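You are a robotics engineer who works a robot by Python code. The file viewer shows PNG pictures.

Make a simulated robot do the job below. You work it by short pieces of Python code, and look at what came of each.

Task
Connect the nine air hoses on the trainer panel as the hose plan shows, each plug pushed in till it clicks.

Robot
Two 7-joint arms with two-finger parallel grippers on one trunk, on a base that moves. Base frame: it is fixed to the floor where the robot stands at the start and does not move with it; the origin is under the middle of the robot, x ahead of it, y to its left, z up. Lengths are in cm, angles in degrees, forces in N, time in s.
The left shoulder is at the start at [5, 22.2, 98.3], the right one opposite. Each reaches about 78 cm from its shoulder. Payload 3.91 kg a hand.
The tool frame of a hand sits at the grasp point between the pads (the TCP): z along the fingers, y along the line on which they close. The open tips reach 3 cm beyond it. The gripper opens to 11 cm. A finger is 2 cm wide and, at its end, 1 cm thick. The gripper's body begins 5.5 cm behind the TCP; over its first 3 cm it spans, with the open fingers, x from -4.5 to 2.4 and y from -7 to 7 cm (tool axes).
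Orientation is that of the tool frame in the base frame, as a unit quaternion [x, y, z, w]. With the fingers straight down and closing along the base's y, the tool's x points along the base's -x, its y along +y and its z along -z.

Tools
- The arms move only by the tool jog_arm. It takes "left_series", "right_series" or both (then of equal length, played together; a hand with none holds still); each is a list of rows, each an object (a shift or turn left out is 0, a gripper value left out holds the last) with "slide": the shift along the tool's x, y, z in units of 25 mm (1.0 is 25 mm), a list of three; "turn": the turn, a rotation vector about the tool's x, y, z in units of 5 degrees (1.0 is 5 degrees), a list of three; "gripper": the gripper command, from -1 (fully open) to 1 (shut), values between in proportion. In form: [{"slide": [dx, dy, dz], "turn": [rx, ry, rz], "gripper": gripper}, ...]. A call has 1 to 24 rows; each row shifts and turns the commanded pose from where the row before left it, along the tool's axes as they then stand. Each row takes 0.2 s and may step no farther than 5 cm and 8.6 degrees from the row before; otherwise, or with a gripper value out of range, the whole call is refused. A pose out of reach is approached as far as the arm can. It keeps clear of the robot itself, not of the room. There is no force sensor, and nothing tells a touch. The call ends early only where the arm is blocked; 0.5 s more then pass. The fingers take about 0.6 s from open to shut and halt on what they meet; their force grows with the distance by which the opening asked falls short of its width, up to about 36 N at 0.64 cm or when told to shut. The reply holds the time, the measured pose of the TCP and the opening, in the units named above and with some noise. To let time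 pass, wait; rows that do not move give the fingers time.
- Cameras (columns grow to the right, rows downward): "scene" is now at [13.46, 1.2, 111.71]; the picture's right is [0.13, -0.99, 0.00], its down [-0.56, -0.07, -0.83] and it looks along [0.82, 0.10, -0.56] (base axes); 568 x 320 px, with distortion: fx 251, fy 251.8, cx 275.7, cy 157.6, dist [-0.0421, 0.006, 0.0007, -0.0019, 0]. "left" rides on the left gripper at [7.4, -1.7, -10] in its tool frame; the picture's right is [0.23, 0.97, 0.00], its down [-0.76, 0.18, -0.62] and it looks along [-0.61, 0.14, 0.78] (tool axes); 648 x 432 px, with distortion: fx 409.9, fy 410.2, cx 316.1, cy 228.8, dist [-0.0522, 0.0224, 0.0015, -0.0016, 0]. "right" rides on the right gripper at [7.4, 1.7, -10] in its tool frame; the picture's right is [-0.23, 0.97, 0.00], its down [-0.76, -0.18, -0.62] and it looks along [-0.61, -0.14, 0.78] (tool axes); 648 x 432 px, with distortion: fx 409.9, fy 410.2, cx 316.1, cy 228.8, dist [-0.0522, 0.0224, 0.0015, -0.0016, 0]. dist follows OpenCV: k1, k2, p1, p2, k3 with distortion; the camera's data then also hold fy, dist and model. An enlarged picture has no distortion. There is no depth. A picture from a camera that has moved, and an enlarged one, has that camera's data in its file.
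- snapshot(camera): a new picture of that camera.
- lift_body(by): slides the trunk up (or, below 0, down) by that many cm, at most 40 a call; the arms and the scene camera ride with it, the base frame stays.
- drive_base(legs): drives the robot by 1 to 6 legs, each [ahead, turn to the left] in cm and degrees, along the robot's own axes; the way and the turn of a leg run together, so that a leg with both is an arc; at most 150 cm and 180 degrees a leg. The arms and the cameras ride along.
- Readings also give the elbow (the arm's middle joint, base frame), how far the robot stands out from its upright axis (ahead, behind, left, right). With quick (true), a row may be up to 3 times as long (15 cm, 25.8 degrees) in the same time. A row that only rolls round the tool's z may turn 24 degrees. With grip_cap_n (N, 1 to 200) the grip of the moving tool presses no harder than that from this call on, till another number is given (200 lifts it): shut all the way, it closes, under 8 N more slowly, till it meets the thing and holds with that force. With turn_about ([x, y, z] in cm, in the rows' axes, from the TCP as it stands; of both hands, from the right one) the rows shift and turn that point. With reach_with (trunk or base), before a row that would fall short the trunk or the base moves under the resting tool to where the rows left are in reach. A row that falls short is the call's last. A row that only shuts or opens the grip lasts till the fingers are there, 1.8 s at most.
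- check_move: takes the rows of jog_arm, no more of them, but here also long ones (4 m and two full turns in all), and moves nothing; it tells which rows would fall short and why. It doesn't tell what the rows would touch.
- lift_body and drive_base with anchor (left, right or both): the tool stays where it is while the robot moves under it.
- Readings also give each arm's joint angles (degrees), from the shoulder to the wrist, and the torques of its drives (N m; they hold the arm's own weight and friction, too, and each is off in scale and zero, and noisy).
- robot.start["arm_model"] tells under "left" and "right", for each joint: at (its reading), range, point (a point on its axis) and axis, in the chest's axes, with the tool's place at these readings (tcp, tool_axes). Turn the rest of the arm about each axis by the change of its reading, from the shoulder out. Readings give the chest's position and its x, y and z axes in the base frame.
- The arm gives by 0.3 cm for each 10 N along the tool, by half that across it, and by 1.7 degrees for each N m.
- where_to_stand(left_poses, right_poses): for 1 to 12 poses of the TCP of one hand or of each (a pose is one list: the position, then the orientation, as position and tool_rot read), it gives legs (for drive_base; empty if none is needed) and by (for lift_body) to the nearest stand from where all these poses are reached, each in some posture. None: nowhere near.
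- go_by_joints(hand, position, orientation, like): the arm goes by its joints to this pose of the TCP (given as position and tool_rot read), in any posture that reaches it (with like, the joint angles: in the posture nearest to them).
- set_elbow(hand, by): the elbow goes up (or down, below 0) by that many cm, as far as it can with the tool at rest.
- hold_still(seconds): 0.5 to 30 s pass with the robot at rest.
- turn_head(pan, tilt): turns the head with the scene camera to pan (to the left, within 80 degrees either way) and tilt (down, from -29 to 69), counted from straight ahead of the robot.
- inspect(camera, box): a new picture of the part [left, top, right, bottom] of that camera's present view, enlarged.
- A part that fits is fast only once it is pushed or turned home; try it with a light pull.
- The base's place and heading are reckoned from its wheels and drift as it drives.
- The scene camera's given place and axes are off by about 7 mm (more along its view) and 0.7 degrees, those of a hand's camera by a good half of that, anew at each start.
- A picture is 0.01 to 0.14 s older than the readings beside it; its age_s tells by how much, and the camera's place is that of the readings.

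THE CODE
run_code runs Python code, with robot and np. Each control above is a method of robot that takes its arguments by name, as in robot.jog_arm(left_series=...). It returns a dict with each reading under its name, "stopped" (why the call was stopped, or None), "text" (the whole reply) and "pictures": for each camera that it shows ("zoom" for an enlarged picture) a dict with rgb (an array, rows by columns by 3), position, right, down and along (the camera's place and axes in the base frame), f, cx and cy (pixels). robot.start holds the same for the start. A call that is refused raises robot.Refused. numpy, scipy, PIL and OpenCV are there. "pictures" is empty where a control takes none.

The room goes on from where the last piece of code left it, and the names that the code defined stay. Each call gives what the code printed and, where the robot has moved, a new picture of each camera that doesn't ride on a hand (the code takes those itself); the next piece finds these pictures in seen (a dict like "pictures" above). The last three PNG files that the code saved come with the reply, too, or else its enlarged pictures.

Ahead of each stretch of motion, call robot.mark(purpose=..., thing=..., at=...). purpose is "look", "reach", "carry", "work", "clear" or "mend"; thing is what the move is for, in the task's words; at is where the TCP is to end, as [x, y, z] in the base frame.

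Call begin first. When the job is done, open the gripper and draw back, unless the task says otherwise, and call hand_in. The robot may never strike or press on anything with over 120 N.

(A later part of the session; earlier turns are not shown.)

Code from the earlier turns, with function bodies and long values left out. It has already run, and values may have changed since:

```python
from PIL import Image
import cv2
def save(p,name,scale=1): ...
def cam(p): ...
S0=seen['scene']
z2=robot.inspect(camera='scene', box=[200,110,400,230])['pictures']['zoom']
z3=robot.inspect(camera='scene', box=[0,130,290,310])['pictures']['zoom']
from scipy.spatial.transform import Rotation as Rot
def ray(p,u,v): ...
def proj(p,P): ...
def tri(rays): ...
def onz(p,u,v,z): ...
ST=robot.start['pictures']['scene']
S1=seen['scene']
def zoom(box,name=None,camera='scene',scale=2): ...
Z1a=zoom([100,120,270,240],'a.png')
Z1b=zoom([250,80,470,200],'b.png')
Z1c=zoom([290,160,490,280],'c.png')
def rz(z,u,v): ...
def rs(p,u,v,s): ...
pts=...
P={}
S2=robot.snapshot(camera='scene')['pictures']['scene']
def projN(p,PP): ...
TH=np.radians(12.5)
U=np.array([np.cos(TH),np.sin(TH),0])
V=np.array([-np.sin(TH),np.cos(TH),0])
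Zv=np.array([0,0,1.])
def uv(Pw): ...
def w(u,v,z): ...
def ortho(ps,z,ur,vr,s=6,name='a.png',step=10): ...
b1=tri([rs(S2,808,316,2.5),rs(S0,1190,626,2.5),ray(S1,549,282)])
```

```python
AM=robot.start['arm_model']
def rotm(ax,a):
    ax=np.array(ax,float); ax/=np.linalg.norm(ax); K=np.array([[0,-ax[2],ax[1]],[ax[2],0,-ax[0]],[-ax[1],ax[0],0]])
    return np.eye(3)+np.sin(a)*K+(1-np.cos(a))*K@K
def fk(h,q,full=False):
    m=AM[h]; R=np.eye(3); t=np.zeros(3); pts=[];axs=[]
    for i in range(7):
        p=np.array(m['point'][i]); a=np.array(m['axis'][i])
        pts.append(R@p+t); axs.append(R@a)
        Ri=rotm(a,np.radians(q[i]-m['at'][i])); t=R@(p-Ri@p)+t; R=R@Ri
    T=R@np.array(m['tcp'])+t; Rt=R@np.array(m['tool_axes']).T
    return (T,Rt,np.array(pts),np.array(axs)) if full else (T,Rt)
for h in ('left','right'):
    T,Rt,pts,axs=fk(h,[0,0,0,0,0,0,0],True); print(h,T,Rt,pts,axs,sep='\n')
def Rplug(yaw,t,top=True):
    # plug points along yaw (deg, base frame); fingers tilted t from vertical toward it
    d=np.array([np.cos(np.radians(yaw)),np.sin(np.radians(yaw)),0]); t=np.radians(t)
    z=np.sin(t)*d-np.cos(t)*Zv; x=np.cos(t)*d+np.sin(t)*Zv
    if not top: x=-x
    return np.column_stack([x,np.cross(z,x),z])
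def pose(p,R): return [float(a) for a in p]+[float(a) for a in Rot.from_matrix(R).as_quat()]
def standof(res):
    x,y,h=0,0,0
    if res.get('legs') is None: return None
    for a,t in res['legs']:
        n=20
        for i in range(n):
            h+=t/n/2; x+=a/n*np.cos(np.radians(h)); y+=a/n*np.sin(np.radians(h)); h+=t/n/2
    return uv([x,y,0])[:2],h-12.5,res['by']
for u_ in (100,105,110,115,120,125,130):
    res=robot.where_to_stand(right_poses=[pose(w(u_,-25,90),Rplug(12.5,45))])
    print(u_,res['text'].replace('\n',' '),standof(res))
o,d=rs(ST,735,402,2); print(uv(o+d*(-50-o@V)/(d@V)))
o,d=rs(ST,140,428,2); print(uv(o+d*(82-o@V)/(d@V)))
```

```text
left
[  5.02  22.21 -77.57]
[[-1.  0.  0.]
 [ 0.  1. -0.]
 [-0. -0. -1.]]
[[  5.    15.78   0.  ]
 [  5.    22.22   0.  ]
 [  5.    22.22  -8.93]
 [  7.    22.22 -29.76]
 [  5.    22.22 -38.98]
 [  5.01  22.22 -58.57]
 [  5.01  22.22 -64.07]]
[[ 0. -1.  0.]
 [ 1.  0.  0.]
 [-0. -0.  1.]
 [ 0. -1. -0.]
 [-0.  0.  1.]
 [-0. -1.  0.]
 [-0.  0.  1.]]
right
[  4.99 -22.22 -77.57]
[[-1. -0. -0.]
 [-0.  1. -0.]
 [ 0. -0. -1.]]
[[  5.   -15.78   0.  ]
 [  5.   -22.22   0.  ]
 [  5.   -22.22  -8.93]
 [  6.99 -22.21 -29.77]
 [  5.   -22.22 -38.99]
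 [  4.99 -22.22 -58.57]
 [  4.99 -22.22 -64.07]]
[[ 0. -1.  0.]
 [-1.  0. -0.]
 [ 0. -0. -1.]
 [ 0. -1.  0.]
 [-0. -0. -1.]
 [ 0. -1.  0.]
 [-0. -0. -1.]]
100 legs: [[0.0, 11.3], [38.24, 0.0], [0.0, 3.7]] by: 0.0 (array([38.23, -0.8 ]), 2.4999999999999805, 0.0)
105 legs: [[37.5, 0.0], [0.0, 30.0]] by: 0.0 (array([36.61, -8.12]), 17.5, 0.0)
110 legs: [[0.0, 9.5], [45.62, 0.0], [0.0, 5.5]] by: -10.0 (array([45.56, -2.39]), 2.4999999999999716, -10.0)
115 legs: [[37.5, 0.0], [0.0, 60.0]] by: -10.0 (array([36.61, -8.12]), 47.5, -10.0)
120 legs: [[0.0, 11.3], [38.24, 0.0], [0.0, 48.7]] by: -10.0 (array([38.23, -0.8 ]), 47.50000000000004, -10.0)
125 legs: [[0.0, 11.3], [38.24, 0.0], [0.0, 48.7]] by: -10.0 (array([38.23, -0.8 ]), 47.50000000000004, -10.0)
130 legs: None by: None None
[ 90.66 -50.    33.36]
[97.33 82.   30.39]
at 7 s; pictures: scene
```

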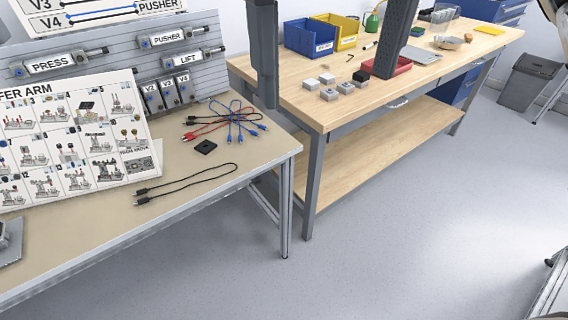

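```python
def sim_legs(legs,x=0,y=0,h=0):
    for a,t in legs:
        n=40
        for i in range(n):
            h+=t/n/2; x+=a/n*np.cos(np.radians(h)); y+=a/n*np.sin(np.radians(h)); h+=t/n/2
    return x,y,h
from scipy.optimize import least_squares
def two_arcs(cur,goal,sign=1):
    def f(p):
        x,y,h=sim_legs([[p[0],p[1]],[p[0],p[2]]],*cur); return [x-goal[0],y-goal[1],h-goal[2]]
    s=least_squares(f,[sign*np.hypot(goal[0]-cur[0],goal[1]-cur[1])/2,0,0]); p=s.x
    return [[round(p[0],2),round(p[1],2)],[round(p[0],2),round(p[2],2)]]
g=w(43.5,-16,0); legs=two_arcs((-0.31,-0.36,-0.1),(g[0],g[1],12.5)); print(legs)
robot.mark(purpose='reach', thing='stand before the trainer panel', at=[78.5,-16,125])
r=robot.drive_base(legs=legs); print(r['text'])
r=robot.turn_head(pan=12, tilt=42)
S3=robot.snapshot(camera='scene')['pictures']['scene']; save(S3,'a.png',2.5); print(cam(S3))
```

```text
[[np.float64(23.57), np.float64(-20.48)], [np.float64(23.57), np.float64(33.08)]]
clock: 11.0
left_position: [80.78, 14.55, 130.2]
left_tool_rot: [-0.111, 0.994, -0.001, 0.001]
left_opening: 11.02
left_joint angles: [124.8, 29.6, -81.3, 87.0, -58.4, 115.3, -112.9]
left_joint torques: [10.69, -0.54, 3.64, -1.91, -0.03, -0.01, -0.16]
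left_elbow: [64.44, 34.32, 136.05]
right_position: [78.54, -16.05, 124.9]
right_tool_rot: [-0.111, 0.994, 0.0, -0.001]
right_opening: 11.0
right_joint angles: [115.4, 45.8, -68.1, 116.2, -53.1, 115.2, -97.4]
right_joint torques: [11.33, -0.82, 2.89, -3.94, 0.25, 0.02, 0.02]
right_elbow: [79.49, -41.43, 130.37]
trunk travel left (down, up): [-44.5, 3.7]
robot x, y, heading: [46.09, -5.94, 12.6]
stands out: [43.0, 29.3, 41.8, 49.0]
chest position: [46.06, -5.78, 120.27]
chest axes: [[0.9755, 0.2198, -0.0003], [-0.2198, 0.9755, 0.0001], [0.0003, 0.0, 1.0]]
head pan, tilt: [-25.0, 42.1]
{'position': array([ 58.14,  -1.18, 132.43]), 'right': array([ 0.42, -0.91,  0.  ]), 'down': array([-0.61, -0.28, -0.74]), 'along': array([ 0.68,  0.31, -0.67]), 'f': 251.0, 'cx': 275.7, 'cy': 157.6, 'fy': 251.8, 'dist': array([-0.04,  0.01,  0.  , -0.  ,  0.  ]), 'model': 'radial', 'age_s': 0.137}
at 12 s; pictures: scene, a.png
```

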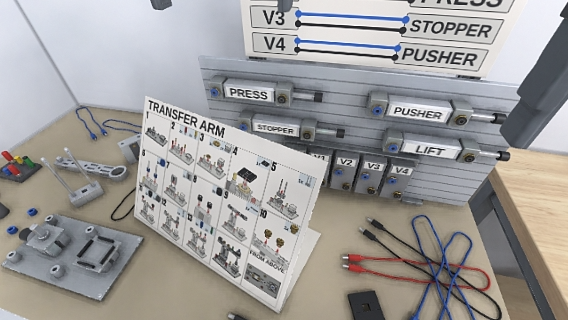

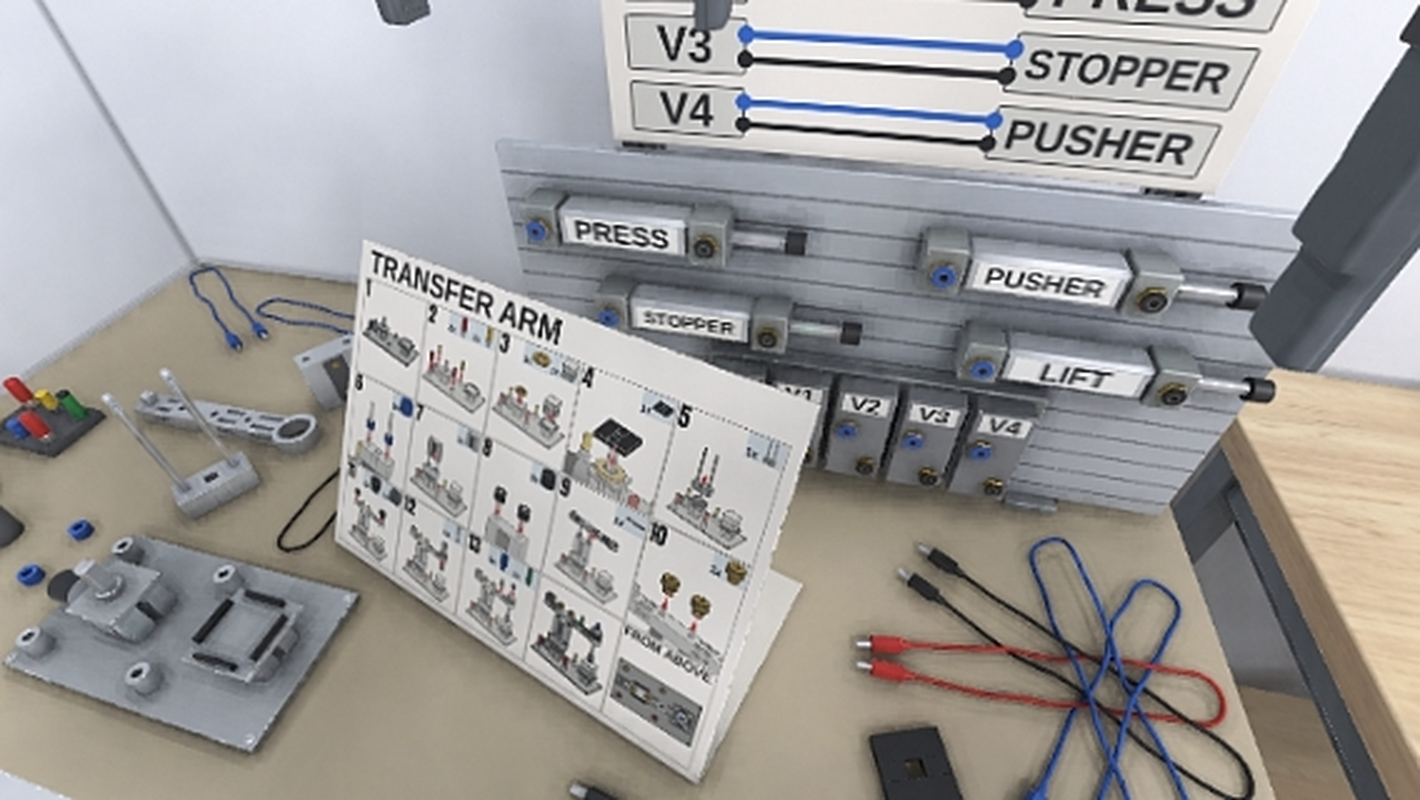

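```python
Z3a=zoom([130,50,360,200],'a.png')
Z3b=zoom([320,70,540,220],'b.png')
robot.mark(purpose='look', thing='free place on the bench for the card', at=[78.5,-16,125])
r=robot.turn_head(pan=-42, tilt=42)
S4=robot.snapshot(camera='scene')['pictures']['scene']; save(S4,'c.png',2.5)
```

```text
at 14 s; pictures: scene, a.png, b.png, c.png
```

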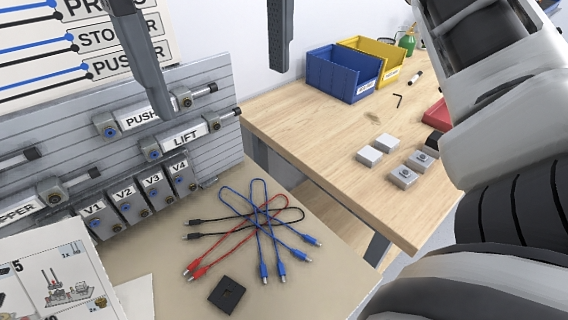

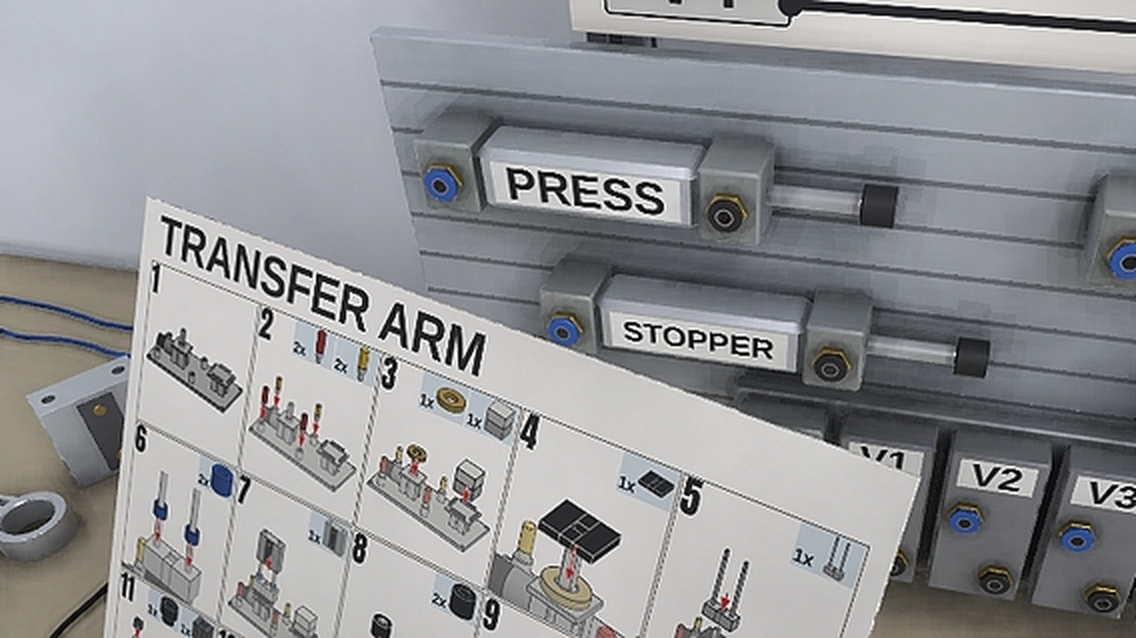

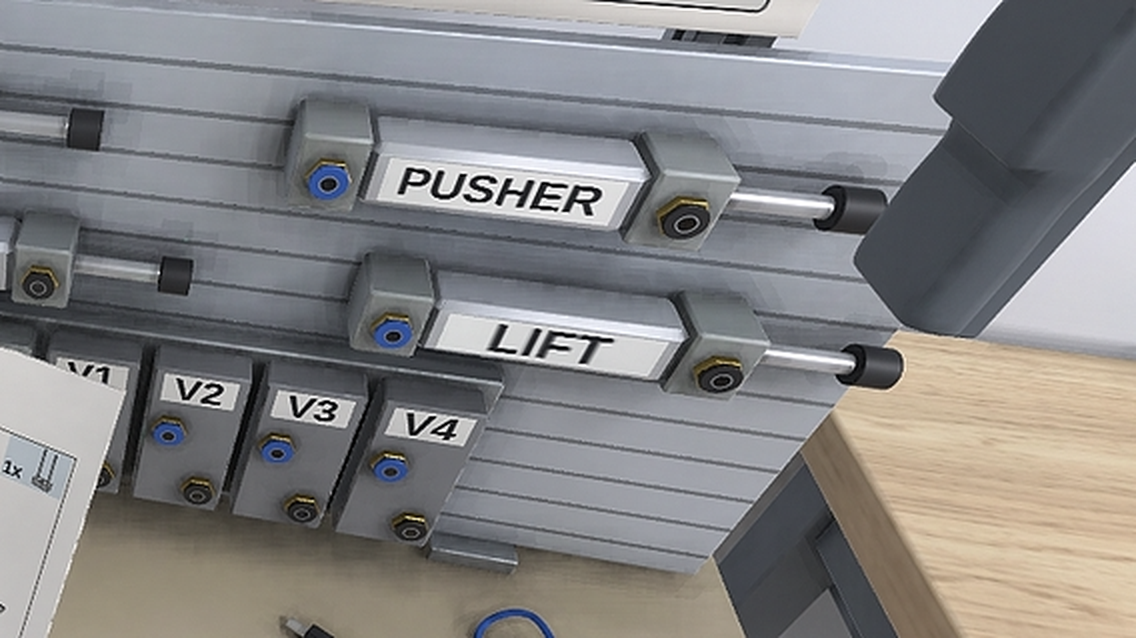

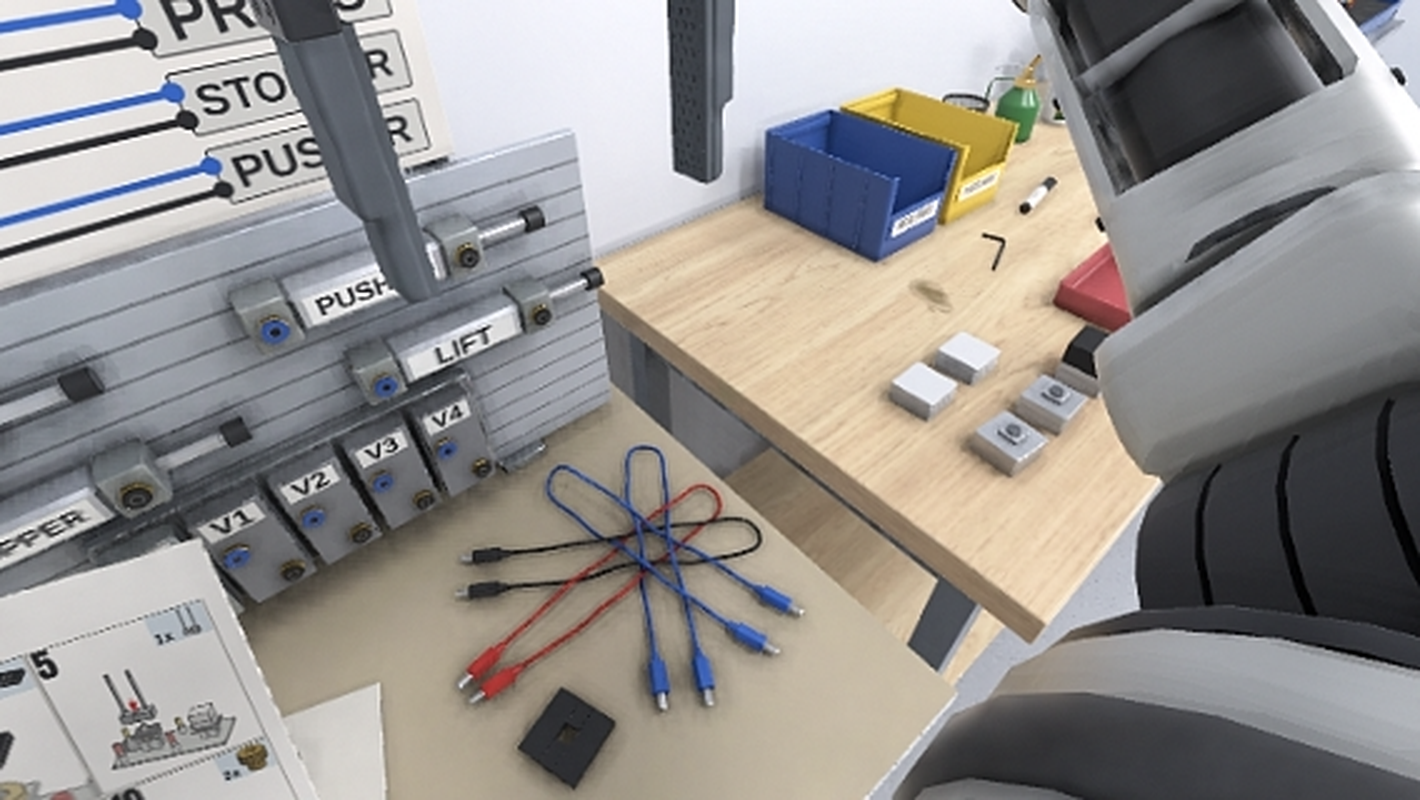

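```python
obs=dict(
 pusher_b=[(z2,465,143,2),(Z1b,603,177,2),(Z3b,329,183,2),(S4,275,331,2.5)],
 pusher_k=[(z2,672,134,2),(Z1b,827,182,2),(Z3b,685,222,2),(S4,468,257,2.5)],
 lift_b=[(z2,538,257,2),(Z1b,659,289,2),(Z3b,393,336,2),(S4,386,387,2.5)],
 lift_k=[(z2,738,245,2),(Z1b,876,296,2),(Z3b,720,381,2),(S4,542,316,2.5)],
 v2b=[(z2,405,397,2),(Z1b,504,398,2),(Z3b,168,435,2),(Z3a,964,521,2),(S4,315,519,2.5)],
 v3b=[(z2,490,391,2),(Z1b,587,402,2),(Z3b,277,452,2),(Z3a,1077,539,2),(S4,383,482,2.5)],
 v4b=[(z2,574,386,2),(Z1b,671,406,2),(Z3b,390,470,2),(S4,448,450,2.5)],
 v2k=[(z2,440,457,2),(Z1b,529,453,2),(Z3b,198,495,2),(Z3a,995,582,2)],
 v3k=[(z2,525,451,2),(Z1b,610,456,2),(Z3b,302,512,2)],
 v4k=[(z2,606,445,2),(Z1b,693,460,2),(Z3b,409,531,2)],
 press_k=[(z2,189,152,2),(Z1b,335,172,2),(Z3a,726,217,2)],
 press_b=[(Z1b,130,166,2),(Z3a,440,186,2)],
 panelTR=[(z2,826,51,2),(Z1b,1038,88,2),(S4,574,129,2.5)],
 panelTL=[(Z1b,75,72,2),(Z3a,371,37,2)],
 cardTR=[(z2,381,191,2),(Z1b,514,268,2),(Z3a,919,477,2),(S4,201,539,2.5),(S2,329,171,2.5)],
 cardTL=[(z3,545,58,2),(Z3a,148,197,2)],
 cardFR=[(z3,977,436,2),(Z1c,251,349,2),(S3,697,782,2.5)],
 cardBR=[(z3,1013,322,2),(Z1c,315,170,2),(S3,803,584,2.5),(S4,381,683,2.5)],
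 cardFL=[(z3,459,405,2),(Z1a,745,393,2),(S3,334,541,2.5)],
 benchFL=[(S2,808,316,2.5),(S0,1190,626,2.5),(S4,1045,624,2.5)],
 binFL=[(S2,782,148,2.5),(S4,877,260,2.5)],
 binBL=[(S2,711,118,2.5),(S4,765,207,2.5)],
 block=[(S2,778,204,2.5),(S4,925,382,2.5)],
 hexkey=[(S2,866,155,2.5),(S4,994,269,2.5)],
 blk1=[(z2,578,545,2),(Z1b,649,554,2),(S3,945,561,2.5),(S4,487,555,2.5)],
 blk2=[(z2,564,568,2),(Z1b,630,579,2),(S3,924,588,2.5),(S4,484,590,2.5)],
)
for n,o in obs.items():
    p,e=tri([rs(*a) for a in o]); print(n,uv(p),e)
```

```text
pusher_b [ 98.11 -23.52 108.37] [0.56, 0.65, 0.39, 0.62]
pusher_k [ 97.76 -37.7  108.6 ] [0.55, 0.63, 0.32, 0.68]
lift_b [ 97.94 -28.56 100.57] [0.55, 0.64, 0.42, 0.65]
lift_k [ 97.61 -42.79 100.78] [0.53, 0.62, 0.32, 0.66]
v2b [ 98.72 -19.47  91.18] [0.61, 0.6, 0.33, 0.4, 0.84]
v3b [ 98.63 -25.4   91.23] [0.59, 0.59, 0.3, 0.35, 0.78]
v4b [ 98.1  -31.26  91.38] [0.59, 0.66, 0.49, 0.69]
v2k [ 99.76 -22.22  86.19] [0.41, 0.46, 0.2, 0.2]
v3k [ 99.73 -28.35  86.2 ] [0.42, 0.51, 0.31]
v4k [ 99.48 -34.32  86.3 ] [0.41, 0.55, 0.34]
press_k [100.29  -5.87 107.76] [0.33, 0.41, 0.23]
press_b [ 99.38   8.29 108.33] [0.14, 0.14]
panelTR [102.12 -51.27 113.9 ] [0.45, 0.77, 0.67]
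panelTL [103.49  12.61 113.73] [0.24, 0.24]
cardTR [ 84.29 -15.45 106.93] [0.35, 0.7, 0.41, 0.46, 0.56]
cardTL [ 98.43  23.84 106.18] [0.25, 0.25]
cardFR [ 71.21 -11.39  80.54] [0.42, 0.46, 0.23]
cardBR [ 88.07 -17.41  81.42] [0.5, 0.55, 0.59, 0.71]
cardFL [84.35 28.06 80.54] [0.4, 0.36, 0.19]
benchFL [ 53.78 -58.64  86.  ] [0.64, 0.56, 0.25]
binFL [ 94.52 -92.23  88.15] [0.0, 0.0]
binBL [116.39 -92.72  87.9 ] [0.1, 0.1]
block [ 74.65 -72.15  90.08] [0.1, 0.1]
hexkey [  82.1  -101.69   88.57] [0.05, 0.05]
blk1 [ 92.83 -30.09  81.99] [0.52, 0.58, 0.56, 0.72]
blk2 [ 89.69 -28.06  81.87] [0.52, 0.55, 0.5, 0.66]
at 14 s; pictures: none, as the robot has not moved
```

```python
stand2={id(x) for x in (S3,S4,Z3a,Z3b)}
def corr(p,m,b=None,c=np.array([46.06,-5.8,0])):
    Rc=np.column_stack([p['right'],p['down'],p['along']])
    u_,_,vt=np.linalg.svd(Rc); Rc=u_@vt
    pos=p['position']+Rc@m[3:6]; Rc=Rc@Rot.from_rotvec(np.radians(m[:3])).as_matrix()
    if b is not None:
        Rb=rotm([0,0,1],np.radians(b[2])); pos=Rb@(pos-c)+c+np.array([b[0],b[1],0]); Rc=Rb@Rc
    q=dict(p); q.update(position=pos,right=Rc[:,0],down=Rc[:,1],along=Rc[:,2]); return q
obs['benchFL']=obs['benchFL'][:2]
obs['legfoot']=[(ST,760,612,2),(S2,712,646,2.5)]
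names=list(obs)
def res(x):
    m=x[:6]; b=x[6:9]; out=list(m[:3]/0.5)+list(m[3:]/0.5)+[b[0]/2,b[1]/2,b[2]/1.5]
    cache={}
    for i,n in enumerate(names):
        X=x[9+3*i:12+3*i]
        for p,u,v,s in obs[n]:
            if id(p) not in cache: cache[id(p)]=corr(p,m,None if id(p) in stand2 else b)
            e=proj(cache[id(p)],X)-np.array([(u+.5)/s-.5,(v+.5)/s-.5]); out+=list(e/p['f']*251/0.4)
    return np.array(out)
x0=np.concatenate([np.zeros(9)]+[tri([rs(*a) for a in obs[n]])[0] for n in names])
s=least_squares(res,x0,loss='soft_l1'); print(s.x[:9],np.sqrt(np.mean(s.fun**2)))
cov=np.linalg.inv(s.jac.T@s.jac); print(np.sqrt(np.diag(cov))[:12])
PB={n:s.x[9+3*i:12+3*i] for i,n in enumerate(names)}
for n in names: print(n,uv(PB[n]))
MS=s.x[:6].copy(); B1=s.x[6:9].copy()
```

```text
[-0.52 -0.16  1.16  0.   -0.    0.91 -0.18  0.33 -0.14] 0.512440214173808
[0.11 0.14 0.12 0.15 0.29 0.21 0.21 0.18 0.18 0.36 0.19 0.32]
pusher_b [ 99.53 -23.74 106.87]
pusher_k [ 98.89 -38.09 106.9 ]
lift_b [ 99.14 -28.69  98.91]
lift_k [ 98.46 -43.02  98.97]
v2b [ 99.62 -19.26  89.65]
v3b [ 99.42 -25.24  89.66]
v4b [ 99.16 -31.25  89.57]
v2k [ 99.49 -21.66  85.16]
v3k [ 99.19 -27.62  85.16]
v4k [ 98.85 -33.51  85.18]
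press_k [100.2   -5.75 106.92]
press_b [100.72   8.61 106.98]
panelTR [103.78 -52.26 111.96]
panelTL [104.92  12.81 112.44]
cardTR [ 85.23 -15.5  105.85]
cardTL [ 98.72  23.65 106.09]
cardFR [ 71.14 -10.48  79.97]
cardBR [ 88.93 -16.92  79.93]
cardFL [84.59 28.55 80.57]
benchFL [ 56.66 -61.64  81.86]
binFL [ 95.31 -93.92  85.39]
binBL [118.07 -95.18  84.96]
block [ 75.12 -73.    87.87]
hexkey [  82.41 -103.24   85.71]
blk1 [ 93.62 -29.78  80.25]
blk2 [ 90.43 -27.69  80.21]
legfoot [ 55.94 -44.7    8.73]
at 14 s; pictures: none, as the robot has not moved
```

```python
def C(p): return corr(p,MS)
def C1(p): return corr(p,MS,B1)
ortho([C(S4)],85.2,(50,135),(-125,-40),9,'a.png');
ortho([C1(S2)],85.2,(50,135),(-125,-40),9,'b.png');
ortho([C1(S1),C1(Z1c),C(S3)],79.8,(55,135),(-60,90),8,'c.png');
```

```text
at 14 s; pictures: a.png, b.png, c.png
```

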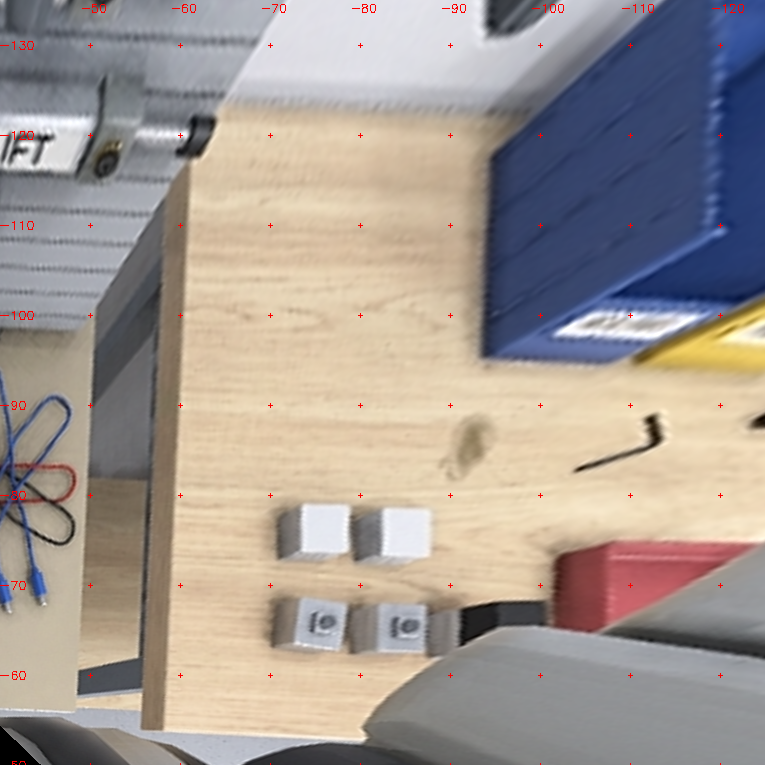

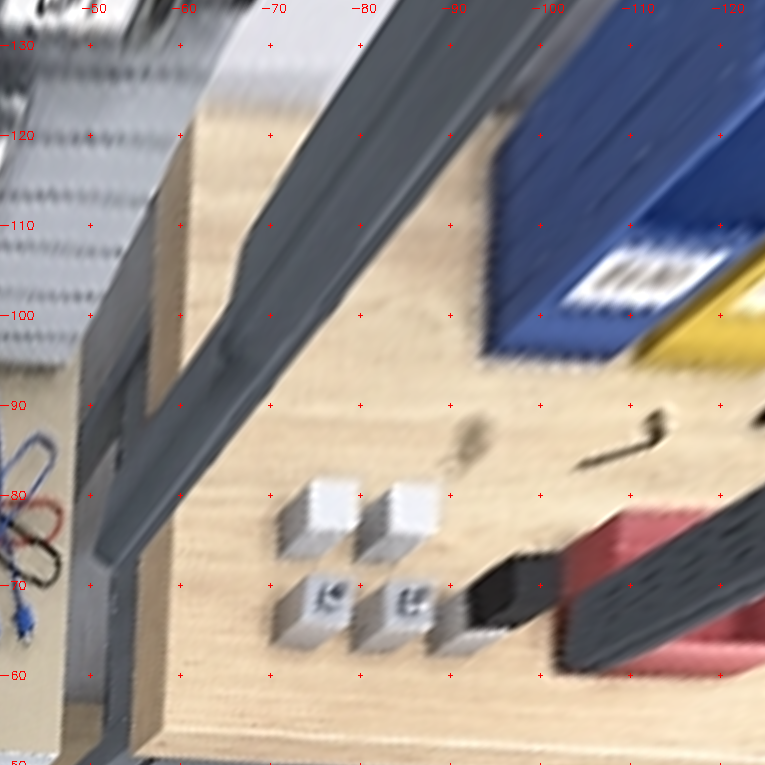

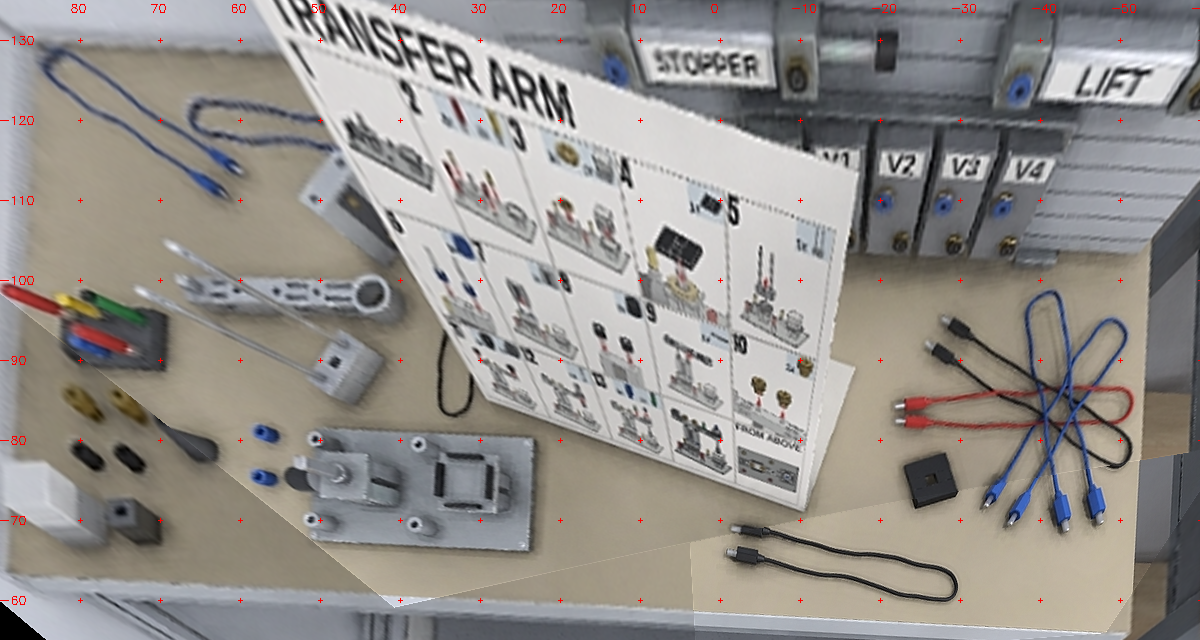

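```python
from scipy.spatial.transform import Slerp
from scipy.interpolate import PchipInterpolator, CubicSpline
RD=dict(r)
def upd(r):
    for k,v in r.items():
        if k not in('pictures','text'): RD[k]=v
    return r
def cur(h): return np.array(RD[h+'_position'],float), Rot.from_quat(RD[h+'_tool_rot']).as_matrix()
def gcmd(op): return float(np.clip(1-2*op/11.0,-1,1))
def sample(wps,vl=3.5,va=7.0,ease=True,nmin=1,n=None,smooth=True):
    # wps: list of (p,R); returns smooth list of poses (without the first)
    ps=np.array([a[0] for a in wps]); Rs=Rot.from_matrix(np.array([a[1] for a in wps]))
    d=[max(np.linalg.norm(ps[i+1]-ps[i])/vl,np.degrees((Rs[i].inv()*Rs[i+1]).magnitude())/va,1e-3) for i in range(len(ps)-1)]
    t=np.concatenate([[0],np.cumsum(d)])
    fp=PchipInterpolator(t,ps,axis=0) if smooth and len(ps)>2 else (lambda s: np.array([np.interp(s,t,ps[:,k]) for k in range(3)]).T)
    sl=Slerp(t,Rs)
    N=n or max(nmin,int(np.ceil(t[-1]+(1.2 if ease and t[-1]>2 else 0))))
    while True:
        wts=np.ones(N)
        if ease and N>=4: wts[0]=0.55; wts[-1]=0.35; wts[-2]=0.75
        s=np.minimum(np.cumsum(wts)/wts.sum()*t[-1],t[-1])
        P_=fp(s); R_=sl(s)
        PP=np.vstack([ps[:1],P_]); RR=Rot.concatenate([Rs[0],R_])
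        if n or (np.linalg.norm(np.diff(PP,axis=0),axis=1).max()<4.9 and np.degrees((RR[:-1].inv()*RR[1:]).magnitude()).max()<8.5): break
        N+=1
    return [(P_[i],R_[i].as_matrix()) for i in range(N)]
def torows(start,poses,g=None):
    p,R=start; rows=[]
    for i,(p2,R2) in enumerate(poses):
        row=dict(slide=[float(a) for a in R.T@(p2-p)/2.5],turn=[float(a) for a in np.degrees(Rot.from_matrix(R.T@R2).as_rotvec())/5])
        if g is not None: row['gripper']=float(g[i] if hasattr(g,'__len__') else g)
        rows.append(row); p,R=p2,R2
    return rows
def chk(h,wps,start=None,**k):
    st=start or cur(h)
    return robot.check_move(**{h+'_series':torows(st,wps)},**k)
def chest(): return np.array(RD['chest position']), np.array(RD['chest axes']).T
def fkw(h,q,ch=None):
    c,Rc=ch or chest(); T,Rt,pts,axs=fk(h,q,True); return Rc@T+c,Rc@Rt,pts@Rc.T+c,axs@Rc.T
def ik(h,p,R,q0,ch=None,it=60,wq=None):
    q=np.array(q0,float); rg=np.array(AM[h]['range'])
    for _ in range(it):
        T,Rt,pts,axs=fkw(h,q,ch)
        e=np.concatenate([p-T,20*Rot.from_matrix(R@Rt.T).as_rotvec()])
        if np.linalg.norm(e)<0.02: break
        J=np.vstack([np.cross(axs,T-pts).T,20*axs.T])
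        W=np.ones(7)
        for _2 in range(3):
            dq=np.degrees(W*(J.T@np.linalg.solve((J*W)@J.T+0.3*np.eye(6),e)))
            bad=((q+dq<rg[:,0])|(q+dq>rg[:,1]))&(W>0.01)
            if not bad.any(): break
            W[bad]=0.001
        m=np.abs(dq).max()
        if m>10: dq*=10/m
        q=np.clip(q+dq,rg[:,0],rg[:,1])
    return q,np.linalg.norm(e)
def simpath(h,poses,q0=None,ch=None,show=3):
    q=np.array(q0 if q0 is not None else RD[h+'_joint angles'],float); out=[]
    for i,(p,R) in enumerate(poses):
        q,e=ik(h,p,R,q,ch); pts=fkw(h,q,ch)[2]; out.append((q,e,pts))
        if show and (i%show==show-1 or i==len(poses)-1): print(i,np.round(q),'err %.2f'%e,'elbow',uv(pts[3]).round(),'wrist',uv(pts[5]).round())
    return out
# card frame
cTR,cTL,cFR,cFL,cBR=[PB[k] for k in('cardTR','cardTL','cardFR','cardFL','cardBR')]
e_=(cTL-cTR)+(cFL-cFR); e_[2]=0; e_/=np.linalg.norm(e_); nb=np.cross(e_,Zv); 
s_=(cTL+cTR-cFL-cFR)/2; print('lean',np.degrees(np.arctan2(s_@nb,s_[2])),np.linalg.norm(s_),uv(e_))
s_=np.sin(np.radians(30))*nb+np.cos(np.radians(30))*Zv
cTC=(cTL+cTR)/2
phi=np.radians(40); zt_=-np.cos(phi)*s_+np.sin(phi)*e_; xt_=np.sin(phi)*s_+np.cos(phi)*e_
Rcard=np.column_stack([xt_,np.cross(zt_,xt_),zt_])
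pcard=cTC-3.0*e_-0.7*s_
pre=pcard-7*zt_
print(uv(pcard),uv(pre))
ps=sample([cur('right'),(pre+Zv*3-3*e_-2*nb,Rcard),(pre,Rcard),(pcard,Rcard)])
o=simpath('right',ps)
print(chk('right',[(pre,Rcard),(pcard,Rcard)])['text'])
```

```text
lean 30.194518443483936 29.73457194991271 [0.33 0.95 0.  ]
[ 90.67   1.35 105.36] [ 91.73  -3.77 110.01]
2 [116.  41. -73. 110. -49. 111. -82.] err 0.00 elbow [ 70. -56. 131.] wrist [ 77. -31. 143.]
5 [114.  37. -77. 104. -46. 104. -67.] err 0.00 elbow [ 72. -54. 131.] wrist [ 81. -29. 142.]
8 [112.  33. -82.  98. -45.  95. -52.] err 0.00 elbow [ 73. -52. 130.] wrist [ 84. -27. 139.]
11 [108.  29. -85.  93. -44.  83. -39.] err 0.00 elbow [ 74. -50. 129.] wrist [ 87. -25. 136.]
14 [105.  25. -89.  89. -44.  71. -25.] err 0.00 elbow [ 76. -48. 127.] wrist [ 90. -23. 131.]
17 [101.  19. -94.  83. -45.  57. -11.] err 0.00 elbow [ 77. -46. 126.] wrist [ 91. -21. 127.]
20 [ 94.   7. -96.  67. -46.  54. -14.] err 0.00 elbow [ 79. -39. 122.] wrist [ 95. -16. 121.]
22 [ 91.   3. -97.  65. -48.  50. -13.] err 0.00 elbow [ 79. -37. 121.] wrist [ 94. -13. 118.]
every row is in reach
at 14 s; pictures: scene
```

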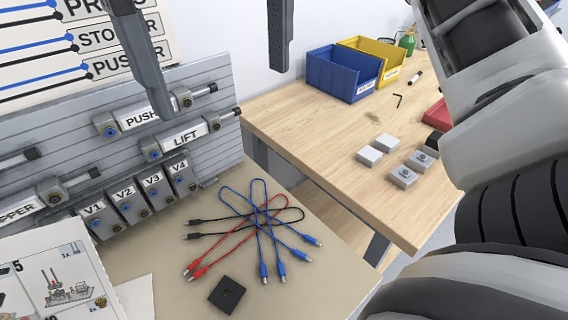

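```python
def boxpts(lo,hi,step=1.0):
    ax=[np.linspace(a,b,max(2,int(np.ceil((b-a)/step))+1)) for a,b in zip(lo,hi)]
    G=np.stack(np.meshgrid(*ax,indexing='ij'),-1).reshape(-1,3)
    m=np.zeros(len(G),bool)
    for k in range(3): m|=np.isclose(G[:,k],lo[k])|np.isclose(G[:,k],hi[k])
    return G[m]
CAMT={'left':(np.array([7.4,-1.7,-10]),np.array([[0.23,0.97,0],[-0.76,0.18,-0.62],[-0.61,0.14,0.78]]).T),
      'right':(np.array([7.4,1.7,-10]),np.array([[-0.23,0.97,0],[-0.76,-0.18,-0.62],[-0.61,-0.14,0.78]]).T)}
def handpts(h,op):
    d={}
    f=[]
    for s in(1,-1):
        f.append(boxpts([-1,op/2,0],[1,op/2+1,3],.5)*[1,s,1]); f.append(boxpts([-1.2,op/2,-5.5],[1.2,op/2+1.8,0],.7)*[1,s,1])
    d['finger']=np.vstack(f)
    d['body']=boxpts([-4.5,-7,-12],[2.5,7,-5.5])
    a=np.linspace(0,2*np.pi,16,endpoint=False)
    d['wrist']=np.array([[r*np.cos(t),r*np.sin(t),z] for z,r in[(-13,4.2),(-15,4.2),(-17,5),(-19,5.5),(-21,5),(-23,3.5)] for t in a])
    c,Rc=CAMT[h]; d['cam']=boxpts([-2.3,-2.3,-2.8],[2.3,2.3,0.3])@Rc.T+c
    return d
def touv(X): return np.column_stack([X@U,X@V,X[:,2]])
def sdbox(Q,lo,hi):
    lo=np.array(lo);hi=np.array(hi); q=np.maximum(lo-Q,Q-hi); return np.linalg.norm(np.maximum(q,0),axis=1)+np.minimum(q.max(1),0)
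def pan_coords(X):
    Q=touv(X); Q=Q.copy(); Q[:,0]-=0.039*(Q[:,1]+20); return Q
OBS={'panel':([103.5,-52.5,79],[107,13,112.5]),'plan':([104.5,-42,112],[108,4,142]),
 'press':([99.6,-15,105],[104,10.5,109]),'pusher':([99.6,-47.5,105],[104,-21.8,109]),'lift':([99.6,-52.5,97],[104,-26.8,101]),'stopper':([99.6,-20,97],[104,5.5,101]),
 'valves':([99.6,-35.5,83],[104,11,95]),'table':([59,-52,70],[130,88,79.4]),'bench':([53,-250,75],[125,-58,85.3]),'wall':([127,-250,0],[140,150,250]),
 'bin':([95,-130,85],[120,-93,98]),'blocks':([62,-100,85],[79,-70,89])}
def clear(h,poses,op,extra=None,thr=3,skip=()):
    hp=handpts(h,op)
    if extra is not None: hp['load']=extra
    best={}
    for i,(p,R) in enumerate(poses):
        for n,X in hp.items():
            Xw=X@R.T+p; Q=pan_coords(Xw); Q0=touv(Xw)
            for o,(lo,hi) in OBS.items():
                if o in skip: continue
                d=sdbox(Q if o in('panel','plan','press','pusher','lift','stopper','valves') else Q0,lo,hi).min()
                if d<thr and d<best.get((n,o),(9e9,))[0]: best[(n,o)]=(round(float(d),1),i)
    return best
def Rp(yaw,t=45): return Rplug(yaw+12.5,t)
psR=sample([cur('right'),(pre+Zv*5-3*e_-3*nb,Rcard),(pre,Rcard),(pcard,Rcard)])
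print(clear('right',psR,4))
psL=sample([cur('left'),(w(95,38,113),Rp(-15))],n=24)
simpath('left',psL,show=4); print(clear('left',psL,6))
print(robot.check_move(left_series=torows(cur('left'),psL))['text'])
```

```text
{('body', 'press'): (0.5, 21), ('cam', 'plan'): (2.1, 21)}
3 [122.  44. -83.  92. -59. 108. -99.] err 0.00 elbow [ 68.  26. 132.] wrist [ 84.   6. 146.]
7 [119.  59. -86.  94. -61. 100. -86.] err 0.00 elbow [ 63.  31. 128.] wrist [ 84.  17. 142.]
11 [115.  71. -88.  92. -64.  90. -73.] err 0.00 elbow [ 59.  34. 125.] wrist [ 83.  26. 138.]
15 [112.  79. -91.  89. -67.  79. -59.] err 0.00 elbow [ 56.  36. 123.] wrist [ 82.  33. 133.]
19 [108.  83. -93.  83. -69.  67. -42.] err 0.00 elbow [ 54.  36. 122.] wrist [ 82.  38. 129.]
23 [106.  83. -96.  76. -72.  58. -26.] err 0.01 elbow [ 54.  36. 122.] wrist [ 82.  41. 126.]
{}
every row is in reach
at 14 s; pictures: scene
```

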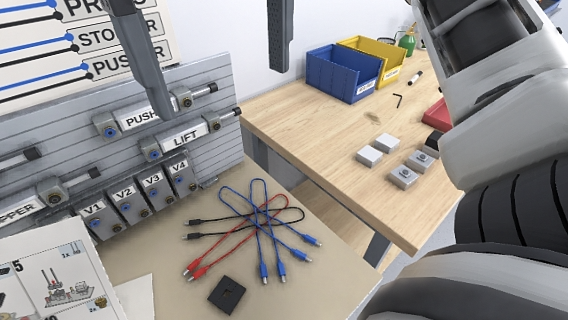

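```python
LOG=[]
def jog(**k):
    r=upd(robot.jog_arm(**k))
    if r['stopped']: print('STOPPED:',r['stopped'])
    return r
def status(h):
    p,R=cur(h); print(h,'tcp',uv(p),'op',RD[h+'_opening'],'q',RD[h+'_joint angles'],'elbow',uv(RD[h+'_elbow']).round(),'tq',RD[h+'_joint torques'],'t',RD['clock'])
def err(h,p,R):
    p0,R0_=cur(h); return uv(p0-p), np.degrees(Rot.from_matrix(R.T@R0_).as_rotvec())
def snap(c,name=None,scale=2):
    p=robot.snapshot(camera=c)['pictures'][c]
    if c!='scene': p=dict(p); p['tcp']=cur(c); p['hand']=c
    if name: save(p,name,scale)
    return p
def ramp(a,b,n,k=None):
    k=k or n; return [gcmd(a+(b-a)*min(1,(i+1)/k)) for i in range(n)]
robot.mark(purpose='reach', thing='card that blocks the panel', at=[float(a) for a in pre])
upd(robot.turn_head(pan=5, tilt=38))
psR=sample([cur('right'),(pre+Zv*5-3*e_-3*nb,Rcard),(pre,Rcard)],n=24)
psL=sample([cur('left'),(w(95,38,113),Rp(-15))],n=24)
r=jog(right_series=torows(cur('right'),psR,ramp(11,4.5,24,16)),left_series=torows(cur('left'),psL,ramp(11,5,24,16)))
status('right');status('left'); print(err('right',pre,Rcard),err('left',*psL[-1]))
R1=snap('right','a.png'); L1=snap('left','b.png'); S5=snap('scene','c.png',2.5)
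```

```text
right tcp [ 91.85  -3.67 110.06] op 4.5 q [100.4, 10.1, -102.7, 70.2, -36.1, 52.1, -18.1] elbow [ 78. -41. 125.] tq [19.27, 1.43, 4.37, -2.0, 0.76, -0.68, 0.06] t 20.9
left tcp [ 94.95  38.19 112.85] op 5.0 q [110.6, 82.7, -102.5, 75.7, -70.7, 56.9, -26.7] elbow [ 54.  36. 122.] tq [8.34, -3.45, 5.41, 0.41, 0.1, -0.75, -0.07] t 20.9
(array([0.12, 0.11, 0.05]), array([-0.06, -0.21, -0.15])) (array([-0.05,  0.19, -0.15]), array([ 0.19,  0.03, -0.06]))
at 21 s; pictures: scene, a.png, b.png, c.png
```

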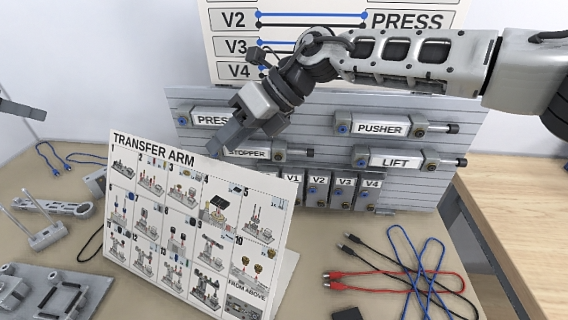

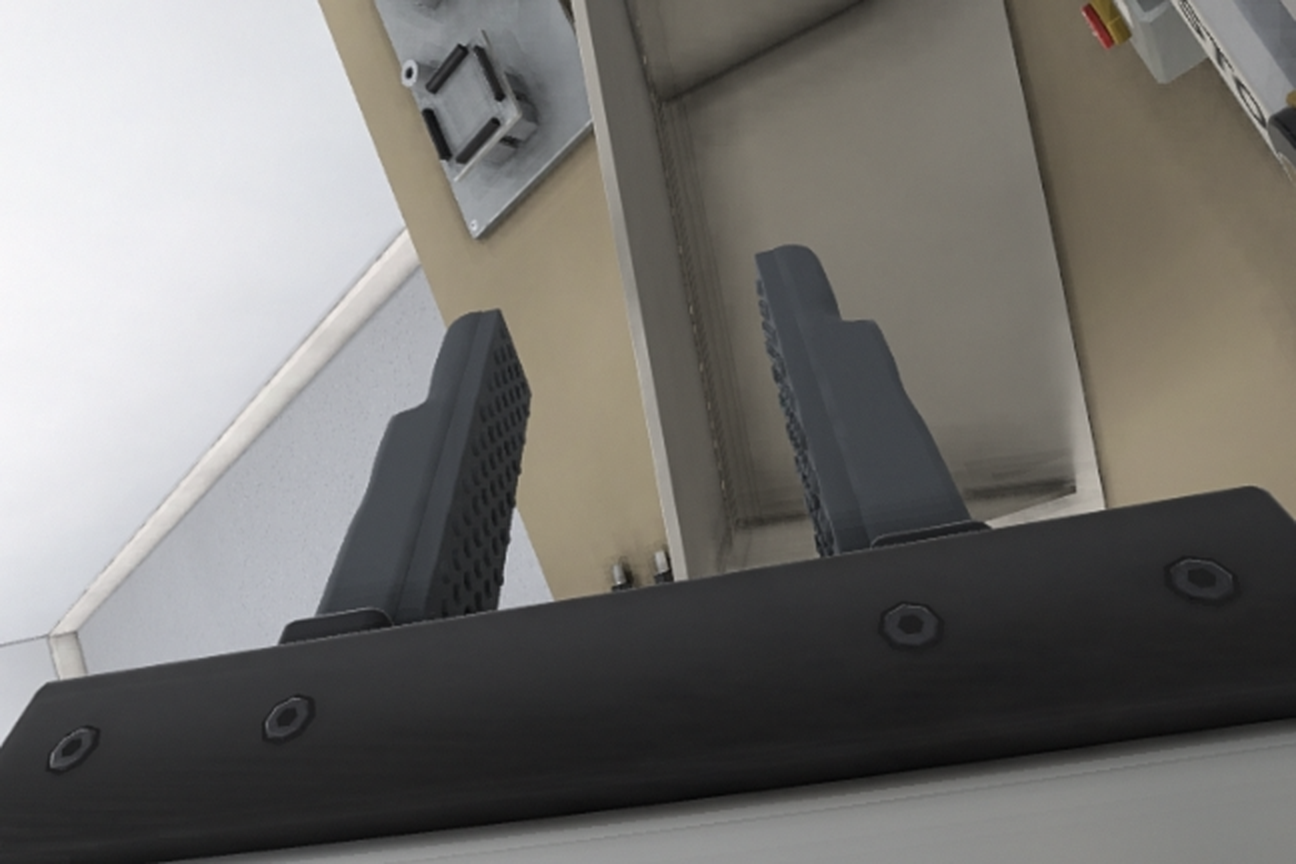

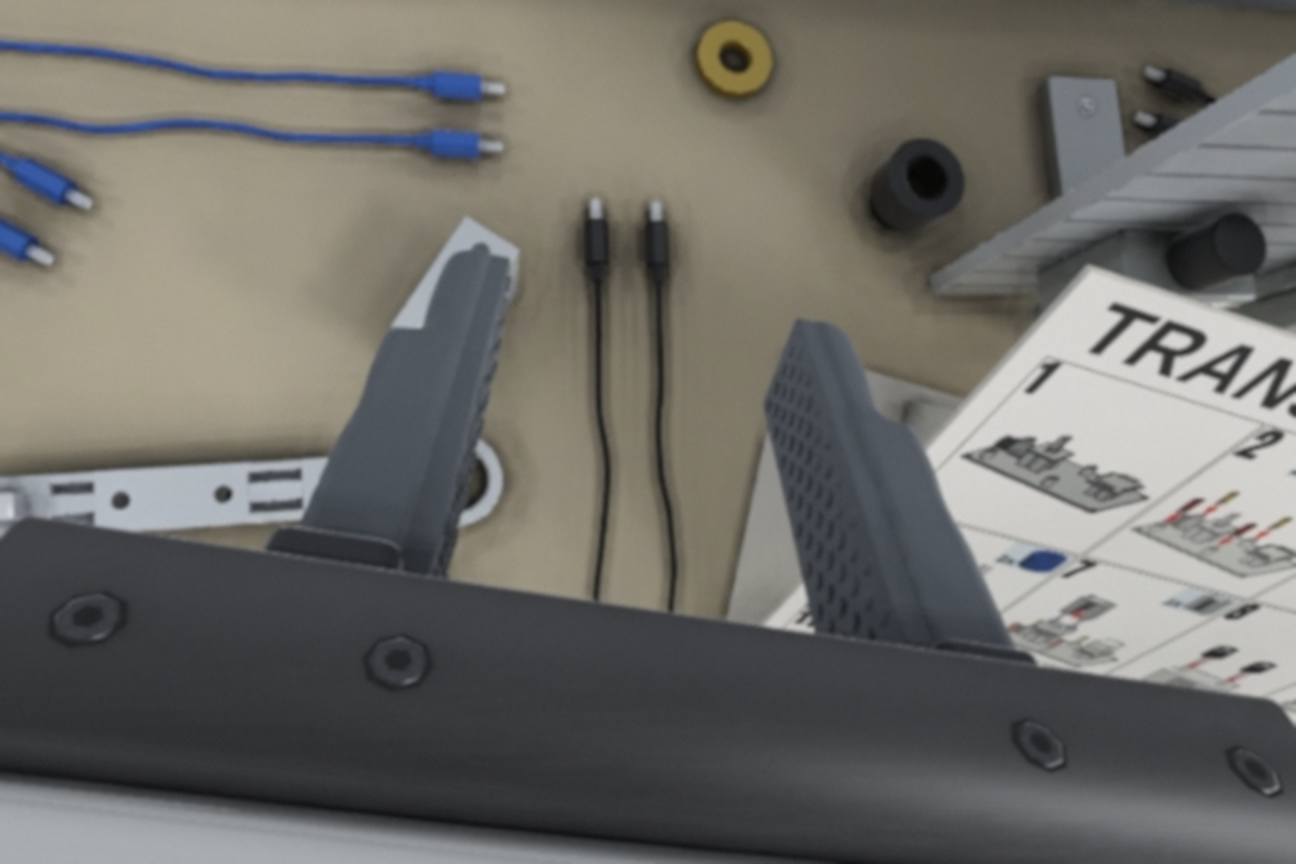

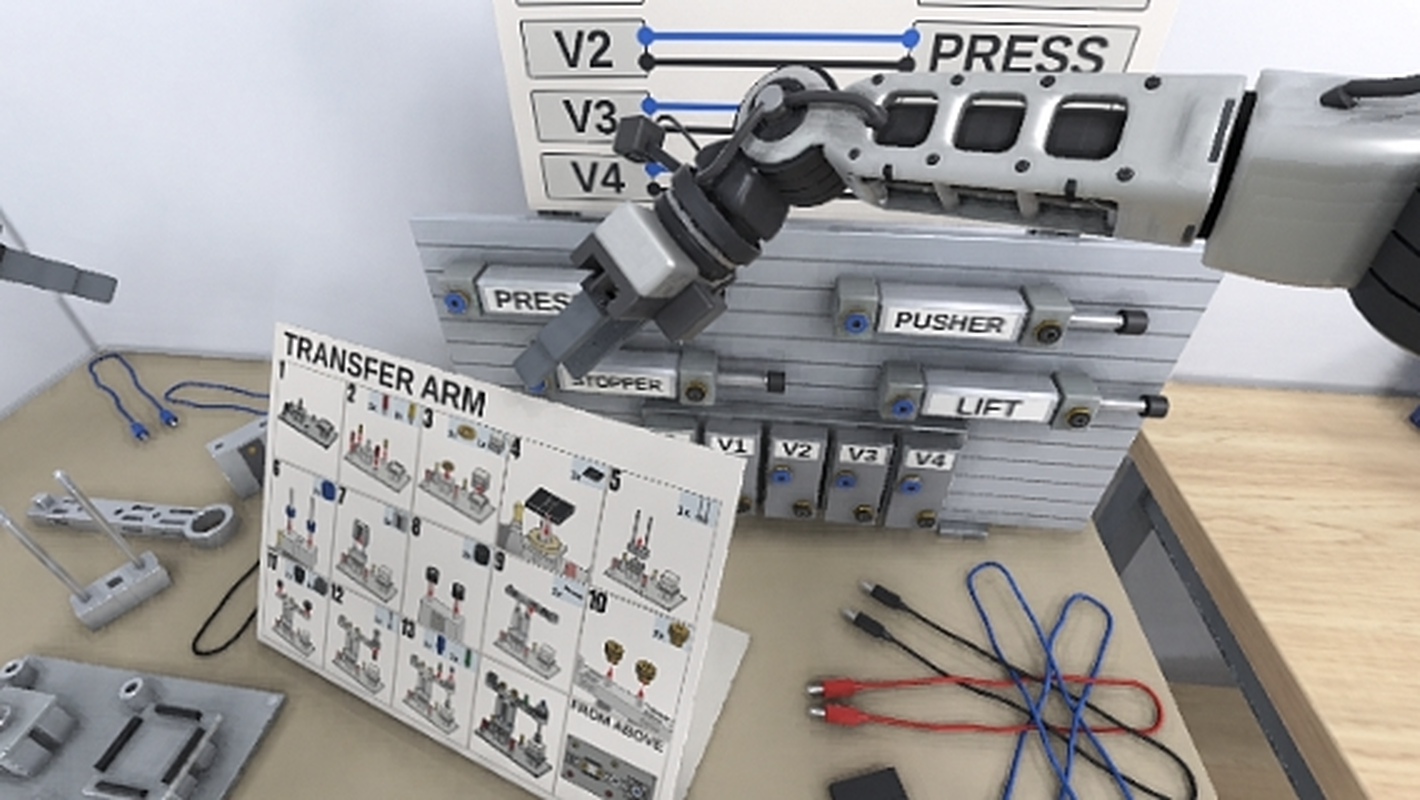

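```python
def plane_of(r1,r2):
    n=np.cross(r1[1],r2[1]); n/=np.linalg.norm(n); return n,n@r1[0]
def hit(rr,pl): o,d=rr; n,c=pl; return o+d*(c-n@o)/(n@d)
pl=plane_of(rs(R1,572,0,2),rs(R1,674,580,2))
A=hit(rs(C(S5),277,322,2.5),pl); B=hit(rs(C(S5),745,458,2.5),pl); print(uv(A),uv(B),np.linalg.norm(A-B))
print('TL via left',[ (uv(a),b) for a,b in [tri([rs(C(S5),277,322,2.5),rs(L1,1086,265,2)])]])
p0,R0_=cur('right')
for X in (A,B,(A+B)/2,cTL,cTR): print(R0_.T@(X-p0))
print('plate corner',[ (uv(a),b) for a,b in [tri([rs(C(S5),284,696,2.5),rs(R1,596,122,2)])]], [ (uv(a),b) for a,b in [tri([rs(C(S3),251,751,2.5),rs(R1,477,237,2)])]])
print('card BR',[ (uv(a),b) for a,b in [tri([rs(C(S5),751,634,2.5),rs(C(S4),381,683,2.5)])]])
print('blue L tips',[ (uv(a),b) for a,b in [tri([rs(C(S5),174,425,2.5),rs(L1,90,205,2)]),tri([rs(C(S5),146,437,2.5),rs(L1,50,260,2)])]])
for n,(u,v) in dict(bl1=(455,86),bl2=(455,145),k1=(596,240),k2=(657,240),kb1=(1180,85),kb2=(1165,122),ring=(735,60),cup=(905,195),foot=(1083,78),panL=(935,292),b3=(45,183),b4=(10,240)).items():
    o,d=rs(L1,u,v,2); print(n,uv(o+d*(80.2-o[2])/d[2]))
print('AIR port',uv(tri([rs(R1,1098,25,2),(w(99.5,0,86),V)])[0]))
zoom([380,0,648,180],'a.png','left')
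zoom([420,0,648,150],'b.png','right');
```

```text
[ 98.63  23.44 106.14] [ 85.08 -15.36 106.13] 41.09769318708379
TL via left [(array([ 99.5 ,  23.99, 105.83]), [0.24, 0.24])]
[18.45 -0.12 21.35]
[-13.19  -0.31  -4.88]
[ 2.63 -0.21  8.24]
[18.59 -0.07 21.52]
[-13.36  -0.01  -4.81]
plate corner [(array([79.45, 22.44, 81.67]), [0.33, 0.33])] [(array([66.25, 24.35, 80.05]), [0.43, 0.43])]
card BR [(array([ 89.83, -16.9 ,  78.49]), [0.09, 0.09])]
blue L tips [(array([113.85,  60.69,  79.28]), [0.19, 0.19]), (array([110.89,  62.5 ,  79.58]), [0.35, 0.35])]
bl1 [119.68  40.87  80.2 ]
bl2 [116.1   41.11  80.2 ]
k1 [110.21  33.58  80.2 ]
k2 [110.09  30.01  80.2 ]
kb1 [120.18  -7.82  80.2 ]
kb2 [117.49  -6.09  80.2 ]
ring [121.35  23.99  80.2 ]
cup [112.54  13.97  80.2 ]
foot [120.55  -0.21  80.2 ]
panL [106.28  12.84  80.2 ]
b3 [114.58  62.55  80.2 ]
b4 [111.54  64.29  80.2 ]
AIR port [100.33   6.49  86.06]
at 21 s; pictures: a.png, b.png
```

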